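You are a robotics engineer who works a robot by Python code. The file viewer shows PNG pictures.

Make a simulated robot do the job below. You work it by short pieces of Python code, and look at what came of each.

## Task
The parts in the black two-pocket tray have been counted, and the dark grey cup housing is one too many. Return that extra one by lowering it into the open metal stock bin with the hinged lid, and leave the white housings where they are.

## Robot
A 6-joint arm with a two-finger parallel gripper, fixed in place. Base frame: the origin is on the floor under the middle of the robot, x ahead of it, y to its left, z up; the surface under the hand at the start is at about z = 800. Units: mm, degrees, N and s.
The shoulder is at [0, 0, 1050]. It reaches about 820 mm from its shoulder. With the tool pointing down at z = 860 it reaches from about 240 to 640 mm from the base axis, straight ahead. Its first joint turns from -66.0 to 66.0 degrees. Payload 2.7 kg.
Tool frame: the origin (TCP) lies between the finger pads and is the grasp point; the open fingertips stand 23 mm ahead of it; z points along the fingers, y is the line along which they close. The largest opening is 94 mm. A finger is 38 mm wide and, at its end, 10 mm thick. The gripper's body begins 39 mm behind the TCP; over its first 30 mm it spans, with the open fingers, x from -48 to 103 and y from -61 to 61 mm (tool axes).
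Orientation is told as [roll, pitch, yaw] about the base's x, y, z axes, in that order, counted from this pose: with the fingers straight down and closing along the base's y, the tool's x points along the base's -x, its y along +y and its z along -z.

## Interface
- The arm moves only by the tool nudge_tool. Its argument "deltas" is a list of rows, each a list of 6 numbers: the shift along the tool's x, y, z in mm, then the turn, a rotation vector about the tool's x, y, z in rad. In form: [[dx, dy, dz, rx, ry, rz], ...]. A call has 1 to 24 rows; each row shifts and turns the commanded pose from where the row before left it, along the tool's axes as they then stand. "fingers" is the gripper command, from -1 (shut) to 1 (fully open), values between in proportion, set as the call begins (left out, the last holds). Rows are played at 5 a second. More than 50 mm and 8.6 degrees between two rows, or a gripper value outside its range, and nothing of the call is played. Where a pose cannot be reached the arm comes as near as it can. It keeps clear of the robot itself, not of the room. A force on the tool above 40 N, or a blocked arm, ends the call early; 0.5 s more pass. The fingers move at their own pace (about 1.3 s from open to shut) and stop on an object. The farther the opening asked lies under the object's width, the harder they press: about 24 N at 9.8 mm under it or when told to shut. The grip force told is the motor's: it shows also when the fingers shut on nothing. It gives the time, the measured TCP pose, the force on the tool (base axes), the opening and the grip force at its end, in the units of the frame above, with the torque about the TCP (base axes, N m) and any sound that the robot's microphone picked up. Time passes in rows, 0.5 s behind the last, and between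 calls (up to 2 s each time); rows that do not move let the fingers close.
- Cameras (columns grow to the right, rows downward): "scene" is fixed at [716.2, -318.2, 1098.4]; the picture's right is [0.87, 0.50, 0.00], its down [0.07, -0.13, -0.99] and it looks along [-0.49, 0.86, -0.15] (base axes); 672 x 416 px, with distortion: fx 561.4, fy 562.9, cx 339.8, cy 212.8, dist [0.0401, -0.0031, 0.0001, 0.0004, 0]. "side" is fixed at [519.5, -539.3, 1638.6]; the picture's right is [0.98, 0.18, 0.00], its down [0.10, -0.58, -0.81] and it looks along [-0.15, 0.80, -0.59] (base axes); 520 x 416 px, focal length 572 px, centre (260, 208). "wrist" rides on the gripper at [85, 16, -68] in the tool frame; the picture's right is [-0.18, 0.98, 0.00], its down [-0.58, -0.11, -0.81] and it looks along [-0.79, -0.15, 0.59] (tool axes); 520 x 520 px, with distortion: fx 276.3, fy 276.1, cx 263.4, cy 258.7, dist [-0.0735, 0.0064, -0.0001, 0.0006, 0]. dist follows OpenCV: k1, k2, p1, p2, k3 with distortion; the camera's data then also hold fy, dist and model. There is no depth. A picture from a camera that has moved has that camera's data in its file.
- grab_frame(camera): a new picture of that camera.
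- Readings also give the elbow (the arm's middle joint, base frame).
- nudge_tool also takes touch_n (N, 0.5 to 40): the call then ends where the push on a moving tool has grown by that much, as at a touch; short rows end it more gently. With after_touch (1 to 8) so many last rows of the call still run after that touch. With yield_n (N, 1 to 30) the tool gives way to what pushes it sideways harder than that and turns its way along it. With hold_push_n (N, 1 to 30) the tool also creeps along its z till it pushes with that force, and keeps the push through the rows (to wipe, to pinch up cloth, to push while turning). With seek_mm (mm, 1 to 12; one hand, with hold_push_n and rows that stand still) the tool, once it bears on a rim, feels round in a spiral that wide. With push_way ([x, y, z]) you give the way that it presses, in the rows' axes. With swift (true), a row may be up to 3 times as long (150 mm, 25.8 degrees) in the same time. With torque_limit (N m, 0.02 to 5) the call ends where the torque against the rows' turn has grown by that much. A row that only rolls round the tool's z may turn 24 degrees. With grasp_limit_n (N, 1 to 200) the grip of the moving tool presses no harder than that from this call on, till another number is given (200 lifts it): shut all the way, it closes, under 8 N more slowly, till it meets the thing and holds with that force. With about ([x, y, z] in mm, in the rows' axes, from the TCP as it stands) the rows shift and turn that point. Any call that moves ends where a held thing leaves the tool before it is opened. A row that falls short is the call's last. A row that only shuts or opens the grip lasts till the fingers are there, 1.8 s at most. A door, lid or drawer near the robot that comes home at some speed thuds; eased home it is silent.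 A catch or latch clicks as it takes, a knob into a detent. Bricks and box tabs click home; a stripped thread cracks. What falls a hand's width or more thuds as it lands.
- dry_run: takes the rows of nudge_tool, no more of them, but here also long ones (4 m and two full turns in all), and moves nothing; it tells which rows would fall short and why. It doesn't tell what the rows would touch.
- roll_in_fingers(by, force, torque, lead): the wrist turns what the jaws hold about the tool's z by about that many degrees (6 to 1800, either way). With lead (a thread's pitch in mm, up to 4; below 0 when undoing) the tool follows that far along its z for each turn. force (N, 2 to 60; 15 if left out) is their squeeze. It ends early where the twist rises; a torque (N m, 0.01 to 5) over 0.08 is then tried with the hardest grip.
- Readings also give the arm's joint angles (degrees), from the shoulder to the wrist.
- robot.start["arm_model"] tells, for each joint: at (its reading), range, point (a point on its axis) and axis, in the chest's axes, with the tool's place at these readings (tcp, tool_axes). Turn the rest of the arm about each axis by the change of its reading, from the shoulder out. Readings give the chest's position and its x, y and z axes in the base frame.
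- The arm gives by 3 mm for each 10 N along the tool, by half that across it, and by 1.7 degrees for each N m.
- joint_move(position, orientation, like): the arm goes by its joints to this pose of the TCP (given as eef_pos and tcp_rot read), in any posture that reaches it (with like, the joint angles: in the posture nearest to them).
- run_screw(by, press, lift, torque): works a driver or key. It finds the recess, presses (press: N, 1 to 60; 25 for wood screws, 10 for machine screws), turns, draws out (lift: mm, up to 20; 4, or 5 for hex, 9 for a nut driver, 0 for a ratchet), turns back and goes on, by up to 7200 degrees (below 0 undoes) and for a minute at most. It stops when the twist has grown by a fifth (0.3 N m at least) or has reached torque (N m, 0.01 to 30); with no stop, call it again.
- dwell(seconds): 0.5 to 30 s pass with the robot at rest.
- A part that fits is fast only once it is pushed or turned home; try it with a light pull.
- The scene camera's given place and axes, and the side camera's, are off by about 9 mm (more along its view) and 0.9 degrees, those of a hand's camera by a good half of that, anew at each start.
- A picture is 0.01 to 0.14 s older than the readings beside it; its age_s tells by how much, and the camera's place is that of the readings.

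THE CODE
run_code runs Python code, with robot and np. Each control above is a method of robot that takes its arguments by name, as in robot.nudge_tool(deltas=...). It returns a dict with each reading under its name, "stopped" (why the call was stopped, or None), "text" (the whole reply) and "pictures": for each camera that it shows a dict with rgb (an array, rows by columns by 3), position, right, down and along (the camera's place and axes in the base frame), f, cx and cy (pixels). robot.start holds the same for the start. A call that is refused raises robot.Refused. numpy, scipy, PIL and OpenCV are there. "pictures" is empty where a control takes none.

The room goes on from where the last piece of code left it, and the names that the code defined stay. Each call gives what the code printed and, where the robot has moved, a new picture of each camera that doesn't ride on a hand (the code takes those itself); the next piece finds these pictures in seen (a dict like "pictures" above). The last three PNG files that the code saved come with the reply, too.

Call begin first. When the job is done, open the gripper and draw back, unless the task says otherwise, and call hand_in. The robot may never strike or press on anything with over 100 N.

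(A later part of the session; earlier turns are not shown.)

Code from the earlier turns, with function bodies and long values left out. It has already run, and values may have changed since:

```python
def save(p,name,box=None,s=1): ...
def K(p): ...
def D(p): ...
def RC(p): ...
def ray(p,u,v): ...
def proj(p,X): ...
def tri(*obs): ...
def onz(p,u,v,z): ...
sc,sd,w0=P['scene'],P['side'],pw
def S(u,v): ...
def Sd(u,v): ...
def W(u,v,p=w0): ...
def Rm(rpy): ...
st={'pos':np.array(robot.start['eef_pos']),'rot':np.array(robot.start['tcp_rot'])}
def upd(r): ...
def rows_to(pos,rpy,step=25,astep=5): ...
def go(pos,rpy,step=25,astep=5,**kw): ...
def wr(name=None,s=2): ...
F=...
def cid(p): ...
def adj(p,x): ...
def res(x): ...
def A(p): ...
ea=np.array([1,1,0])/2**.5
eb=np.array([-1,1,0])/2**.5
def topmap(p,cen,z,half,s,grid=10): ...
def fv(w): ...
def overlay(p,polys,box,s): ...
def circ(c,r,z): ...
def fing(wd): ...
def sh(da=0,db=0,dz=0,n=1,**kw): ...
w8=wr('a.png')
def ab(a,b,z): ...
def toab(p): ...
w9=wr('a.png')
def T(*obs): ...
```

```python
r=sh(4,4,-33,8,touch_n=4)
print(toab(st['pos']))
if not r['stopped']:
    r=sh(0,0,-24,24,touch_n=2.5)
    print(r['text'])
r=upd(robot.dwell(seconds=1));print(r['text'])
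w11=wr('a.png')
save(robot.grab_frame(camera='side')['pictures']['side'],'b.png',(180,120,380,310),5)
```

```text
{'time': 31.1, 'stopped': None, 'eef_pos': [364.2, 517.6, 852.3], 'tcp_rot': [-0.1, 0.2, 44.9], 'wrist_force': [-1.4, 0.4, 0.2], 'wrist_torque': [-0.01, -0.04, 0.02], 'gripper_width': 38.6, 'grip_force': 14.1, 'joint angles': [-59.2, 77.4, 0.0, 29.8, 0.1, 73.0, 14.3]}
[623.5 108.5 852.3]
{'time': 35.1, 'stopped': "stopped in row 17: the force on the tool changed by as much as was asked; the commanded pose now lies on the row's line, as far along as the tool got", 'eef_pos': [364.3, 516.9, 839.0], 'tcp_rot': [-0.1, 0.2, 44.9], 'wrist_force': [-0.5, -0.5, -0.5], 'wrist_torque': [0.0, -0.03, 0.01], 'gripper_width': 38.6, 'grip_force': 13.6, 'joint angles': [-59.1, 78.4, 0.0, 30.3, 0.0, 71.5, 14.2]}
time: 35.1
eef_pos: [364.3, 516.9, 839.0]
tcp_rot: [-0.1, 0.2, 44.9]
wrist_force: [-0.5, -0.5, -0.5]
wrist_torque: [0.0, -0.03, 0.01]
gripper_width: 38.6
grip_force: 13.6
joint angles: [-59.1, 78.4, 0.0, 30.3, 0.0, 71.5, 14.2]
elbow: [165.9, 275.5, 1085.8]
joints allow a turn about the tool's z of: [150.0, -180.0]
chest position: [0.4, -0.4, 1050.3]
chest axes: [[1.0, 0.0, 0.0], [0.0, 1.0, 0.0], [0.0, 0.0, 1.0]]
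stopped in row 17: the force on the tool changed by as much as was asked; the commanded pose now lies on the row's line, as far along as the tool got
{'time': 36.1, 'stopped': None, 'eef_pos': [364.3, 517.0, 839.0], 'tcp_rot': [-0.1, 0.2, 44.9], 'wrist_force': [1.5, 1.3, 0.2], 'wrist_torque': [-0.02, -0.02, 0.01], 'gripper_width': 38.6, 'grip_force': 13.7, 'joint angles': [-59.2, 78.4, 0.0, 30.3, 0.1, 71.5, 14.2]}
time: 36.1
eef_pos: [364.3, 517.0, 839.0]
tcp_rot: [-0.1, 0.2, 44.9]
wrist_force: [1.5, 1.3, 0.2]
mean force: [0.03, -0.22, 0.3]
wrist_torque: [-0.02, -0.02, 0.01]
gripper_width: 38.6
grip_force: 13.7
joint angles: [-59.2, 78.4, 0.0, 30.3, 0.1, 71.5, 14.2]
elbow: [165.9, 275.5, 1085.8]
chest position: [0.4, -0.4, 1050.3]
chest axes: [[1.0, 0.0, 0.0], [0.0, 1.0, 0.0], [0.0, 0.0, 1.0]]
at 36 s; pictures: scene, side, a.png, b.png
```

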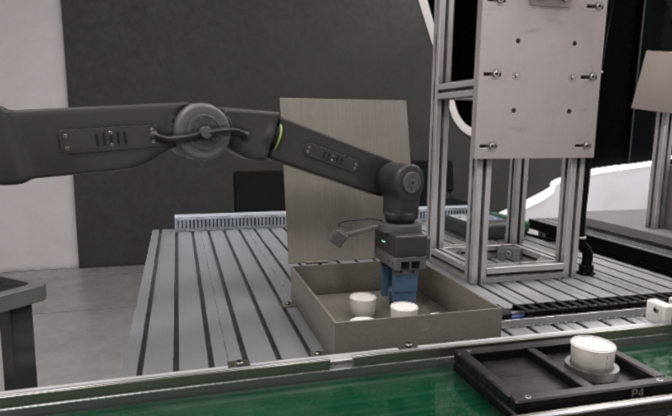

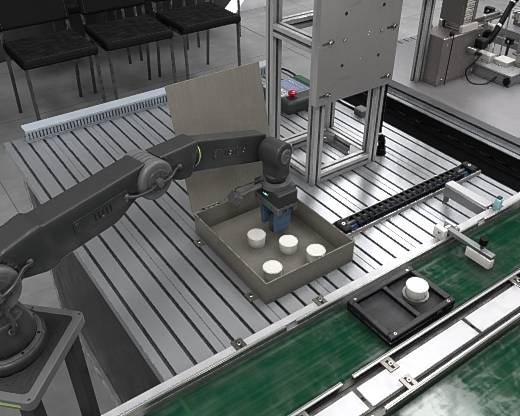

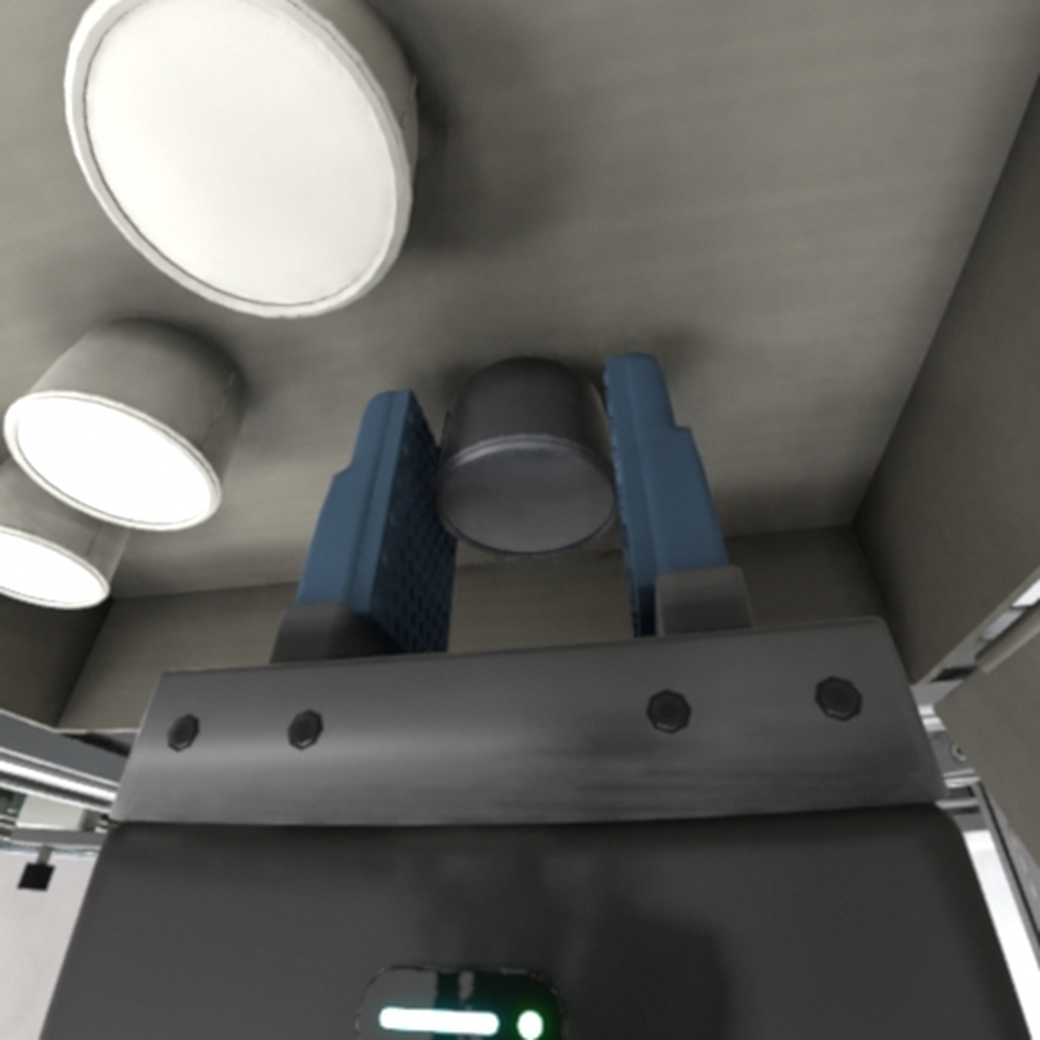

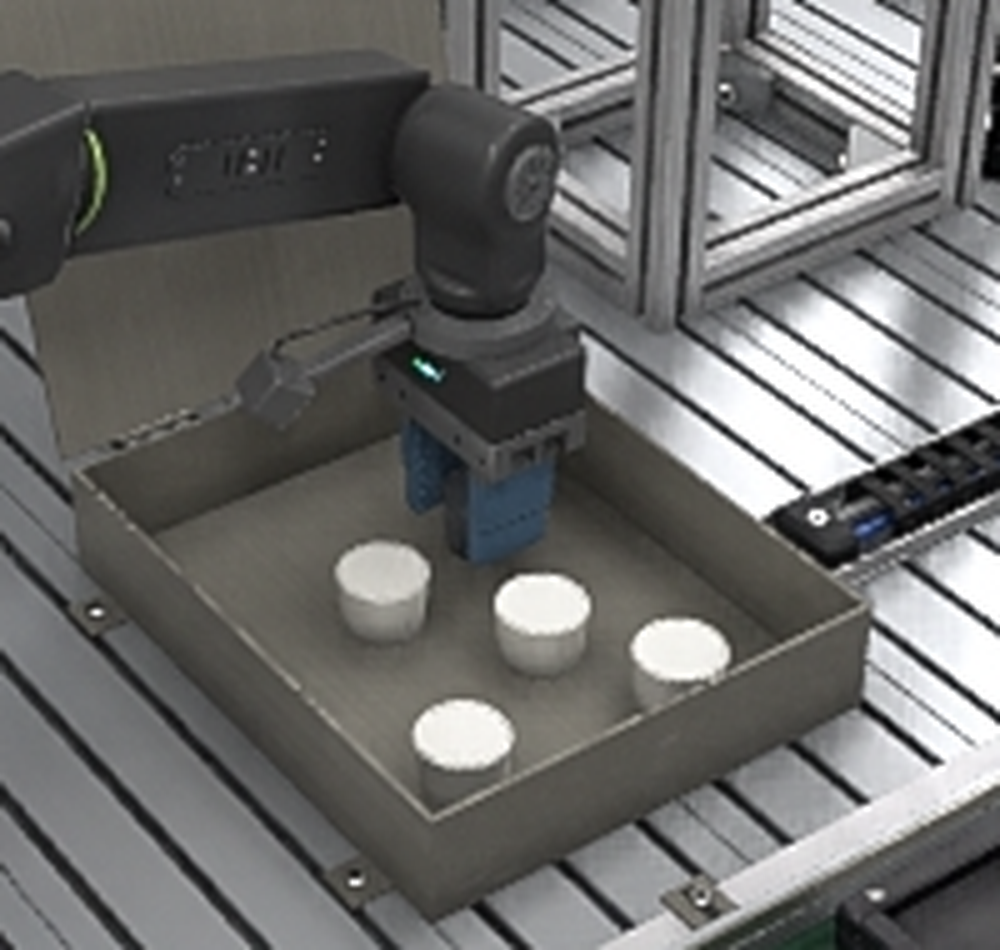

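```python
r=sh(0,0,-0.8,2)
r=robot.dwell(seconds=1);upd(r);print(r['text'])
```

```text
{'time': 36.5, 'stopped': None, 'eef_pos': [364.3, 517.0, 839.0], 'tcp_rot': [-0.1, 0.2, 44.9], 'wrist_force': [0.4, -0.7, 0.6], 'wrist_torque': [-0.02, 0.01, -0.02], 'gripper_width': 38.6, 'grip_force': 13.7, 'joint angles': [-59.2, 78.4, 0.0, 30.3, 0.1, 71.5, 14.2]}
{'time': 37.5, 'stopped': None, 'eef_pos': [364.3, 517.0, 839.0], 'tcp_rot': [-0.1, 0.2, 44.9], 'wrist_force': [0.1, -0.4, 0.0], 'wrist_torque': [0.02, 0.02, 0.01], 'gripper_width': 38.6, 'grip_force': 13.6, 'joint angles': [-59.2, 78.4, 0.0, 30.2, 0.1, 71.5, 14.2]}
time: 37.5
eef_pos: [364.3, 517.0, 839.0]
tcp_rot: [-0.1, 0.2, 44.9]
wrist_force: [0.1, -0.4, 0.0]
mean force: [0.0, 0.37, 0.39]
wrist_torque: [0.02, 0.02, 0.01]
gripper_width: 38.6
grip_force: 13.6
joint angles: [-59.2, 78.4, 0.0, 30.2, 0.1, 71.5, 14.2]
elbow: [165.9, 275.5, 1085.8]
chest position: [0.4, -0.4, 1050.3]
chest axes: [[1.0, 0.0, 0.0], [0.0, 1.0, 0.0], [0.0, 0.0, 1.0]]
at 38 s; pictures: scene, side
```

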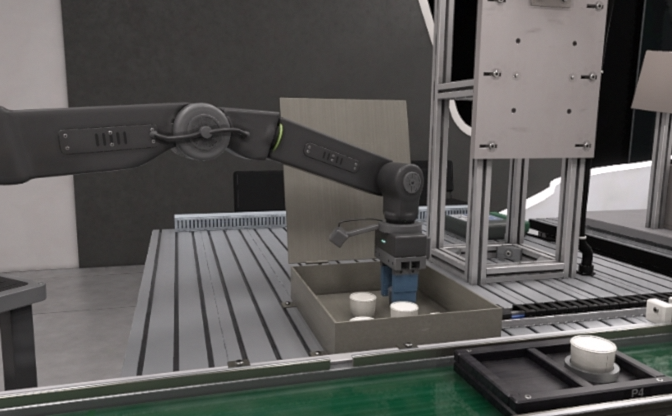

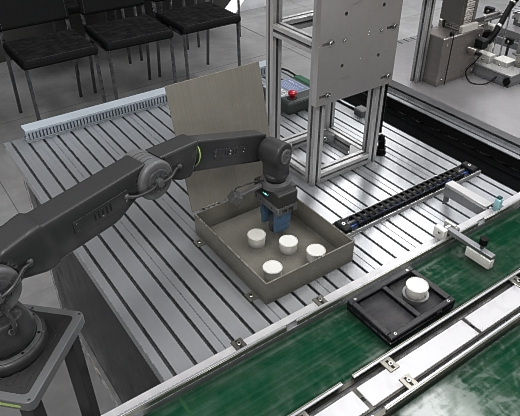

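```python
r=sh(0,0,-1.5,3,touch_n=5)
r=robot.dwell(seconds=1);upd(r);print(r['text'])
w12=wr('a.png')
```

```text
{'time': 38.3, 'stopped': None, 'eef_pos': [364.4, 517.2, 839.0], 'tcp_rot': [0.0, 0.1, 44.9], 'wrist_force': [-0.1, -1.3, 4.7], 'wrist_torque': [0.02, 0.03, 0.02], 'gripper_width': 38.6, 'grip_force': 14.1, 'joint angles': [-59.1, 78.5, 0.0, 30.1, 0.1, 71.5, 14.2]}
{'time': 39.3, 'stopped': None, 'eef_pos': [364.5, 517.3, 838.9], 'tcp_rot': [0.0, 0.1, 44.9], 'wrist_force': [-0.1, -0.3, 3.6], 'wrist_torque': [0.03, 0.0, 0.0], 'gripper_width': 38.6, 'grip_force': 13.7, 'joint angles': [-59.1, 78.5, 0.0, 30.1, 0.1, 71.5, 14.2]}
time: 39.3
eef_pos: [364.5, 517.3, 838.9]
tcp_rot: [0.0, 0.1, 44.9]
wrist_force: [-0.1, -0.3, 3.6]
mean force: [-0.49, -0.98, 3.97]
wrist_torque: [0.03, 0.0, 0.0]
gripper_width: 38.6
grip_force: 13.7
joint angles: [-59.1, 78.5, 0.0, 30.1, 0.1, 71.5, 14.2]
elbow: [163.5, 274.0, 1086.1]
chest position: [0.4, -0.5, 1050.3]
chest axes: [[1.0, 0.0, 0.0], [0.0, 1.0, 0.0001], [0.0, -0.0001, 1.0]]
at 39 s; pictures: scene, side, a.png
```

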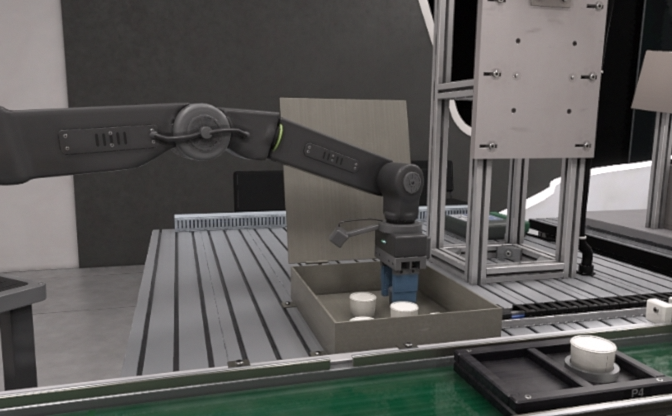

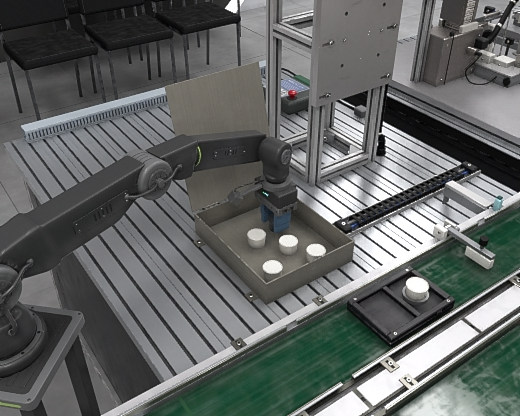

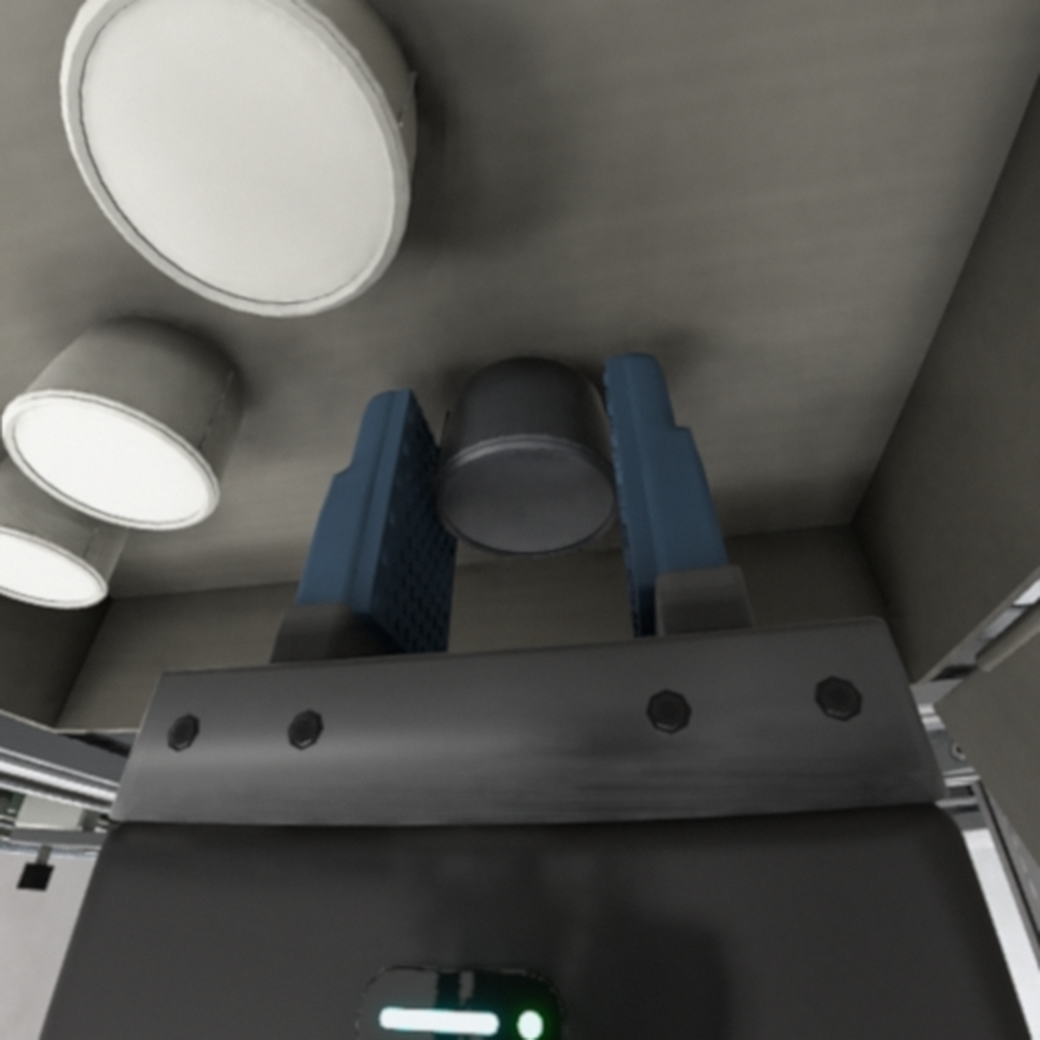

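```python
r=sh(0,0,0.8,1)
r=upd(robot.nudge_tool(deltas=[[0]*6]*5,fingers=fv(60)))
w13=wr('a.png')
assert r['gripper_width']>55
r=sh(0,0,36,6)
r=sh(-15,-10,70,5)
w14=wr('b.png')
```

```text
{'time': 39.8, 'stopped': None, 'eef_pos': [364.3, 517.2, 839.0], 'tcp_rot': [0.1, 0.0, 44.8], 'wrist_force': [1.0, 0.8, 1.6], 'wrist_torque': [0.05, -0.03, 0.03], 'gripper_width': 38.6, 'grip_force': 13.7, 'joint angles': [-59.2, 78.3, 0.0, 30.6, 0.1, 71.2, 14.3]}
{'time': 41.4, 'stopped': None, 'eef_pos': [364.9, 518.4, 836.3], 'tcp_rot': [0.1, 0.0, 44.8], 'wrist_force': [-0.3, 0.4, 0.6], 'wrist_torque': [-0.02, 0.01, -0.01], 'gripper_width': 59.6, 'grip_force': 0.1, 'joint angles': [-59.2, 78.2, 0.0, 31.0, 0.1, 70.9, 14.3]}
{'time': 43.0, 'stopped': None, 'eef_pos': [365.8, 516.1, 874.0], 'tcp_rot': [0.1, 0.0, 44.8], 'wrist_force': [0.7, -0.6, 0.0], 'wrist_torque': [-0.02, 0.01, 0.01], 'gripper_width': 59.6, 'grip_force': 0.0, 'joint angles': [-59.2, 74.2, 0.0, 32.3, 0.1, 73.5, 14.3]}
{'time': 44.4, 'stopped': None, 'eef_pos': [362.3, 497.5, 943.1], 'tcp_rot': [0.1, 0.0, 44.8], 'wrist_force': [0.3, 0.8, 0.0], 'wrist_torque': [0.01, -0.01, -0.02], 'gripper_width': 59.6, 'grip_force': 0.0, 'joint angles': [-58.5, 62.8, 0.0, 42.3, 0.1, 74.9, 13.6]}
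at 44 s; pictures: scene, side, a.png, b.png
```

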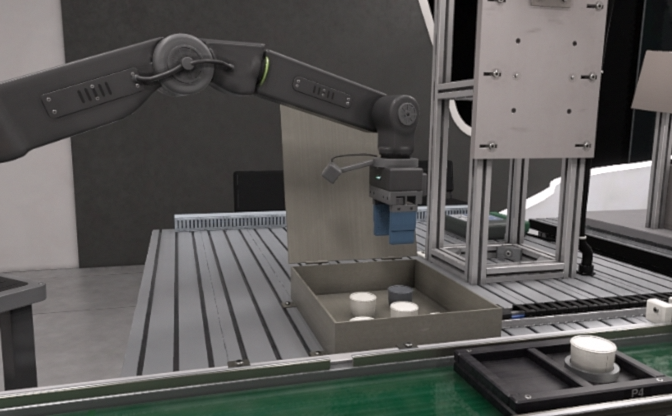

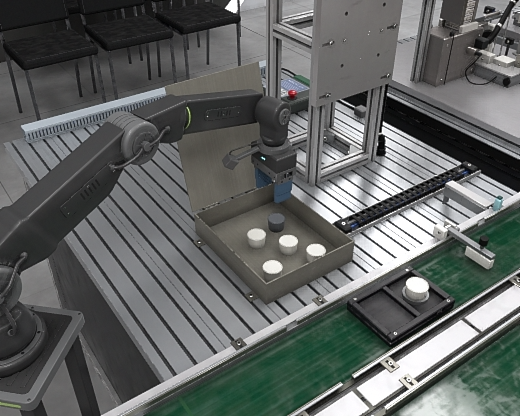

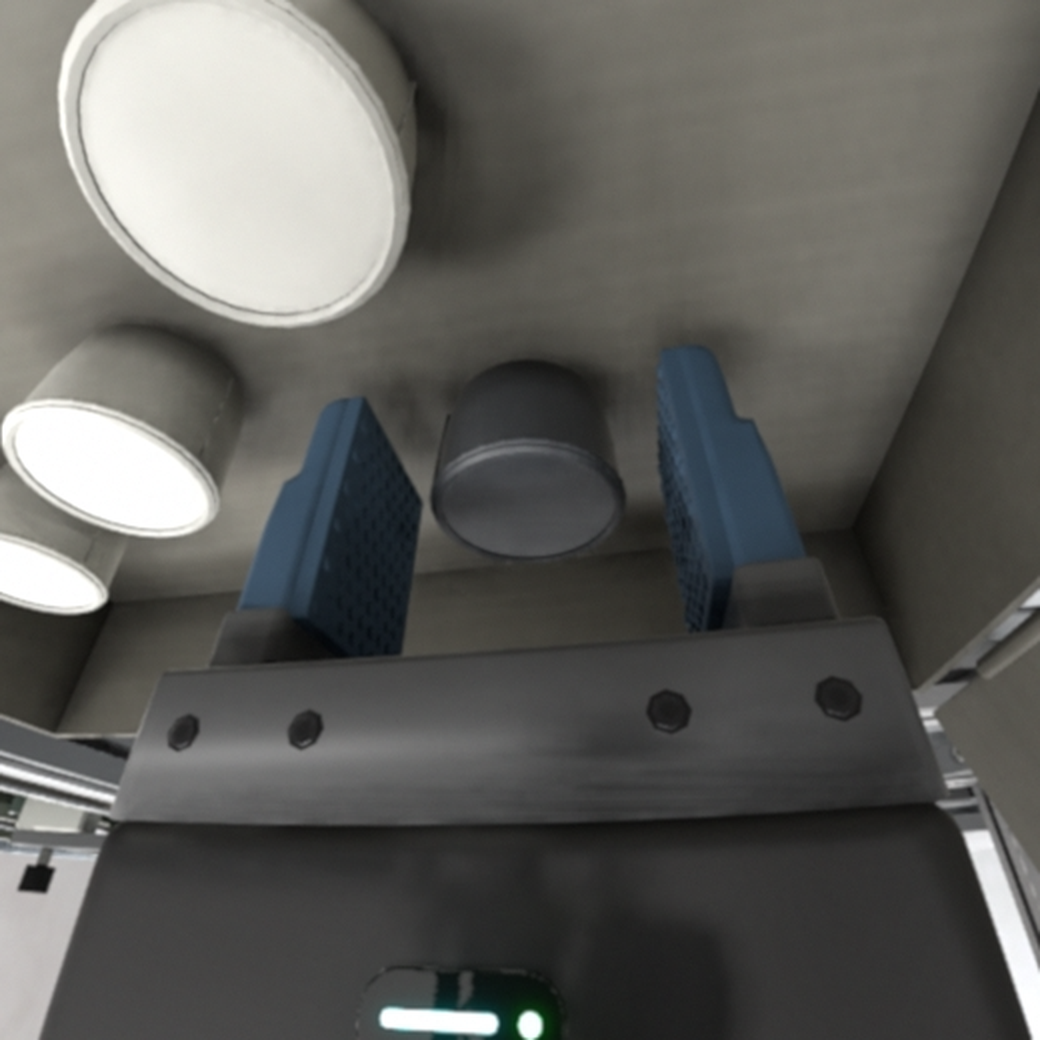

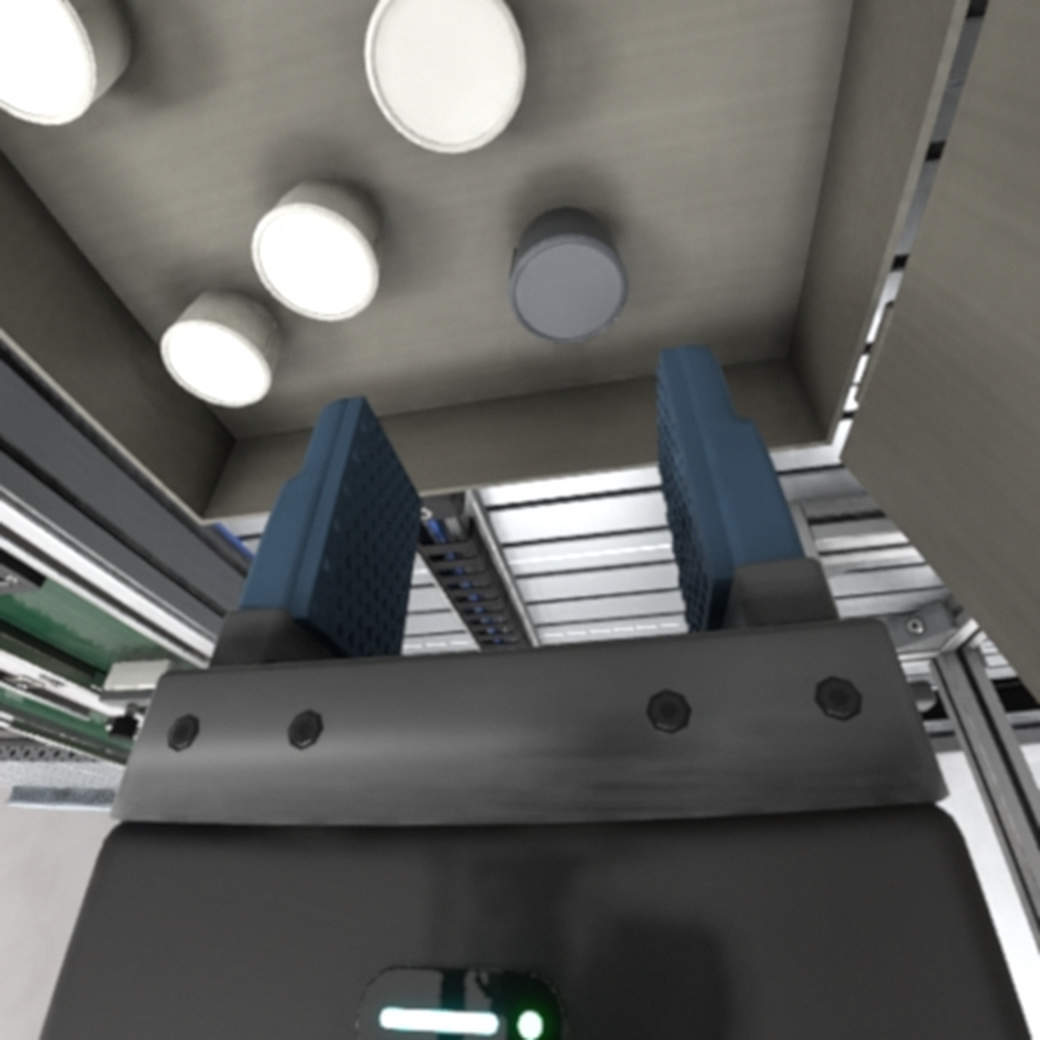

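```python
r=go(ab(450,-30,1080),[0,0,45],step=18,fingers=1)
r=upd(robot.dwell(seconds=1))
d=robot.grab_frame(camera='side')['pictures']['side'];s=robot.grab_frame(camera='scene')['pictures']['scene']
save(np.hstack([sd['rgb'][150:370,170:480],d['rgb'][150:370,170:480]]),'a.png',None,2.5)
save(np.vstack([sc['rgb'][240:,270:],s['rgb'][240:,270:]]),'b.png',None,3)
```

```text
{'time': 47.7, 'stopped': None, 'eef_pos': [339.7, 298.3, 1079.8], 'tcp_rot': [0.1, 0.0, 44.8], 'wrist_force': [0.6, 0.9, 0.2], 'wrist_torque': [0.0, 0.0, -0.01], 'gripper_width': 93.9, 'grip_force': 0.1, 'joint angles': [-47.5, 20.5, 0.0, 90.4, 0.1, 69.1, 2.5]}
{'time': 48.7, 'stopped': None, 'eef_pos': [339.7, 298.3, 1080.0], 'tcp_rot': [0.1, 0.0, 44.8], 'wrist_force': [-0.1, 0.0, 0.3], 'wrist_torque': [0.0, 0.01, -0.02], 'gripper_width': 93.9, 'grip_force': 0.1, 'joint angles': [-47.5, 20.5, 0.0, 90.3, 0.1, 69.2, 2.6]}
at 49 s; pictures: scene, side, a.png, b.png
```

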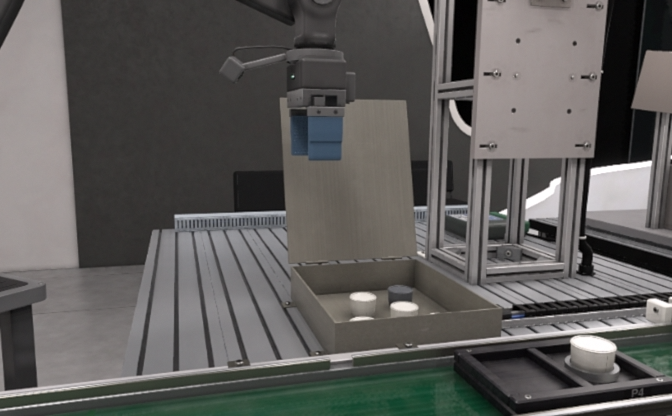

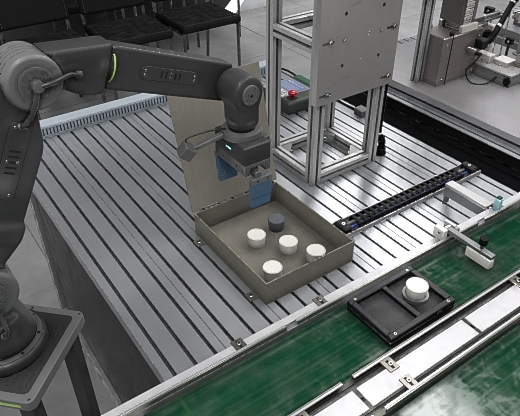

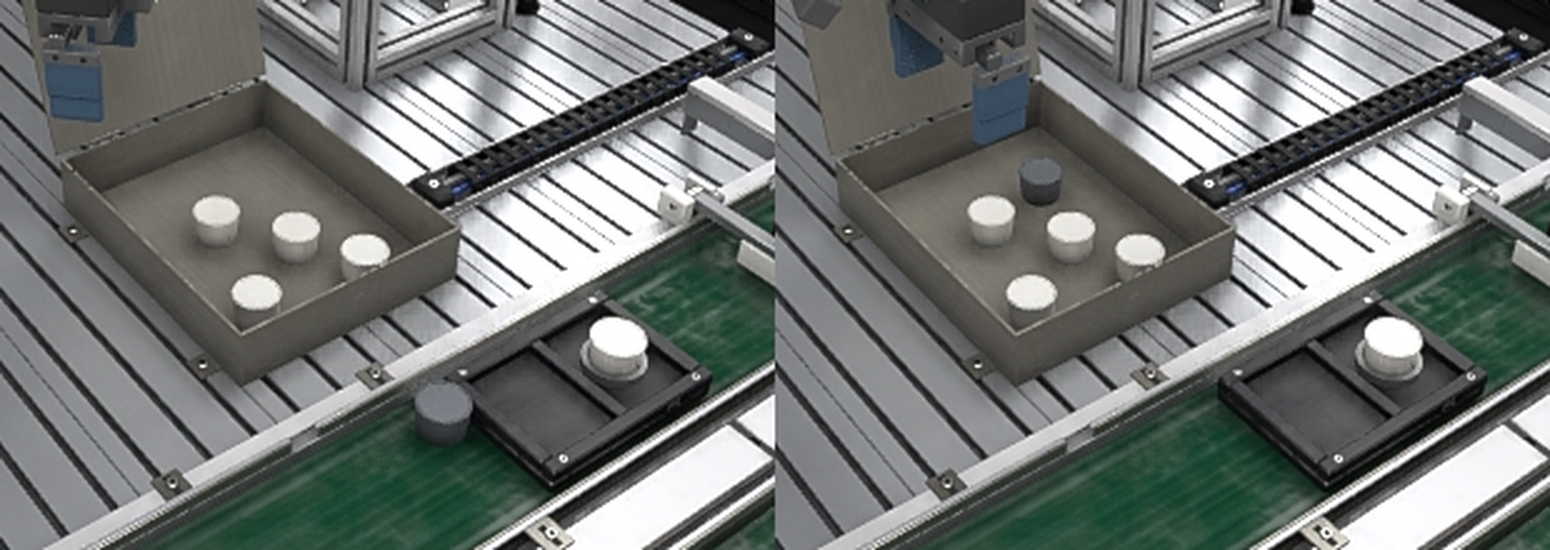

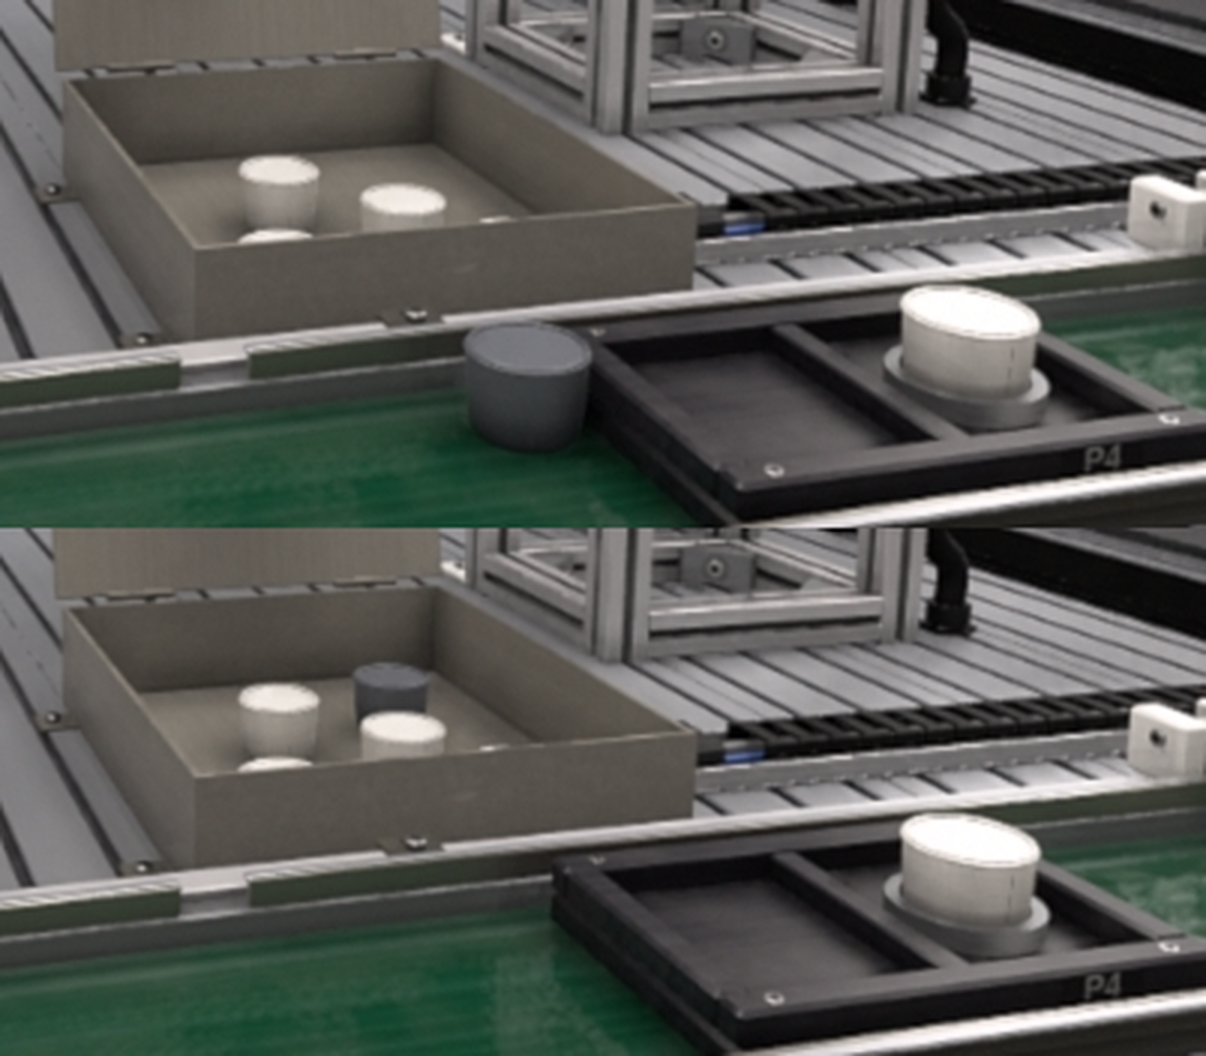

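Request:
hand_in()

```text
Handed in.
```

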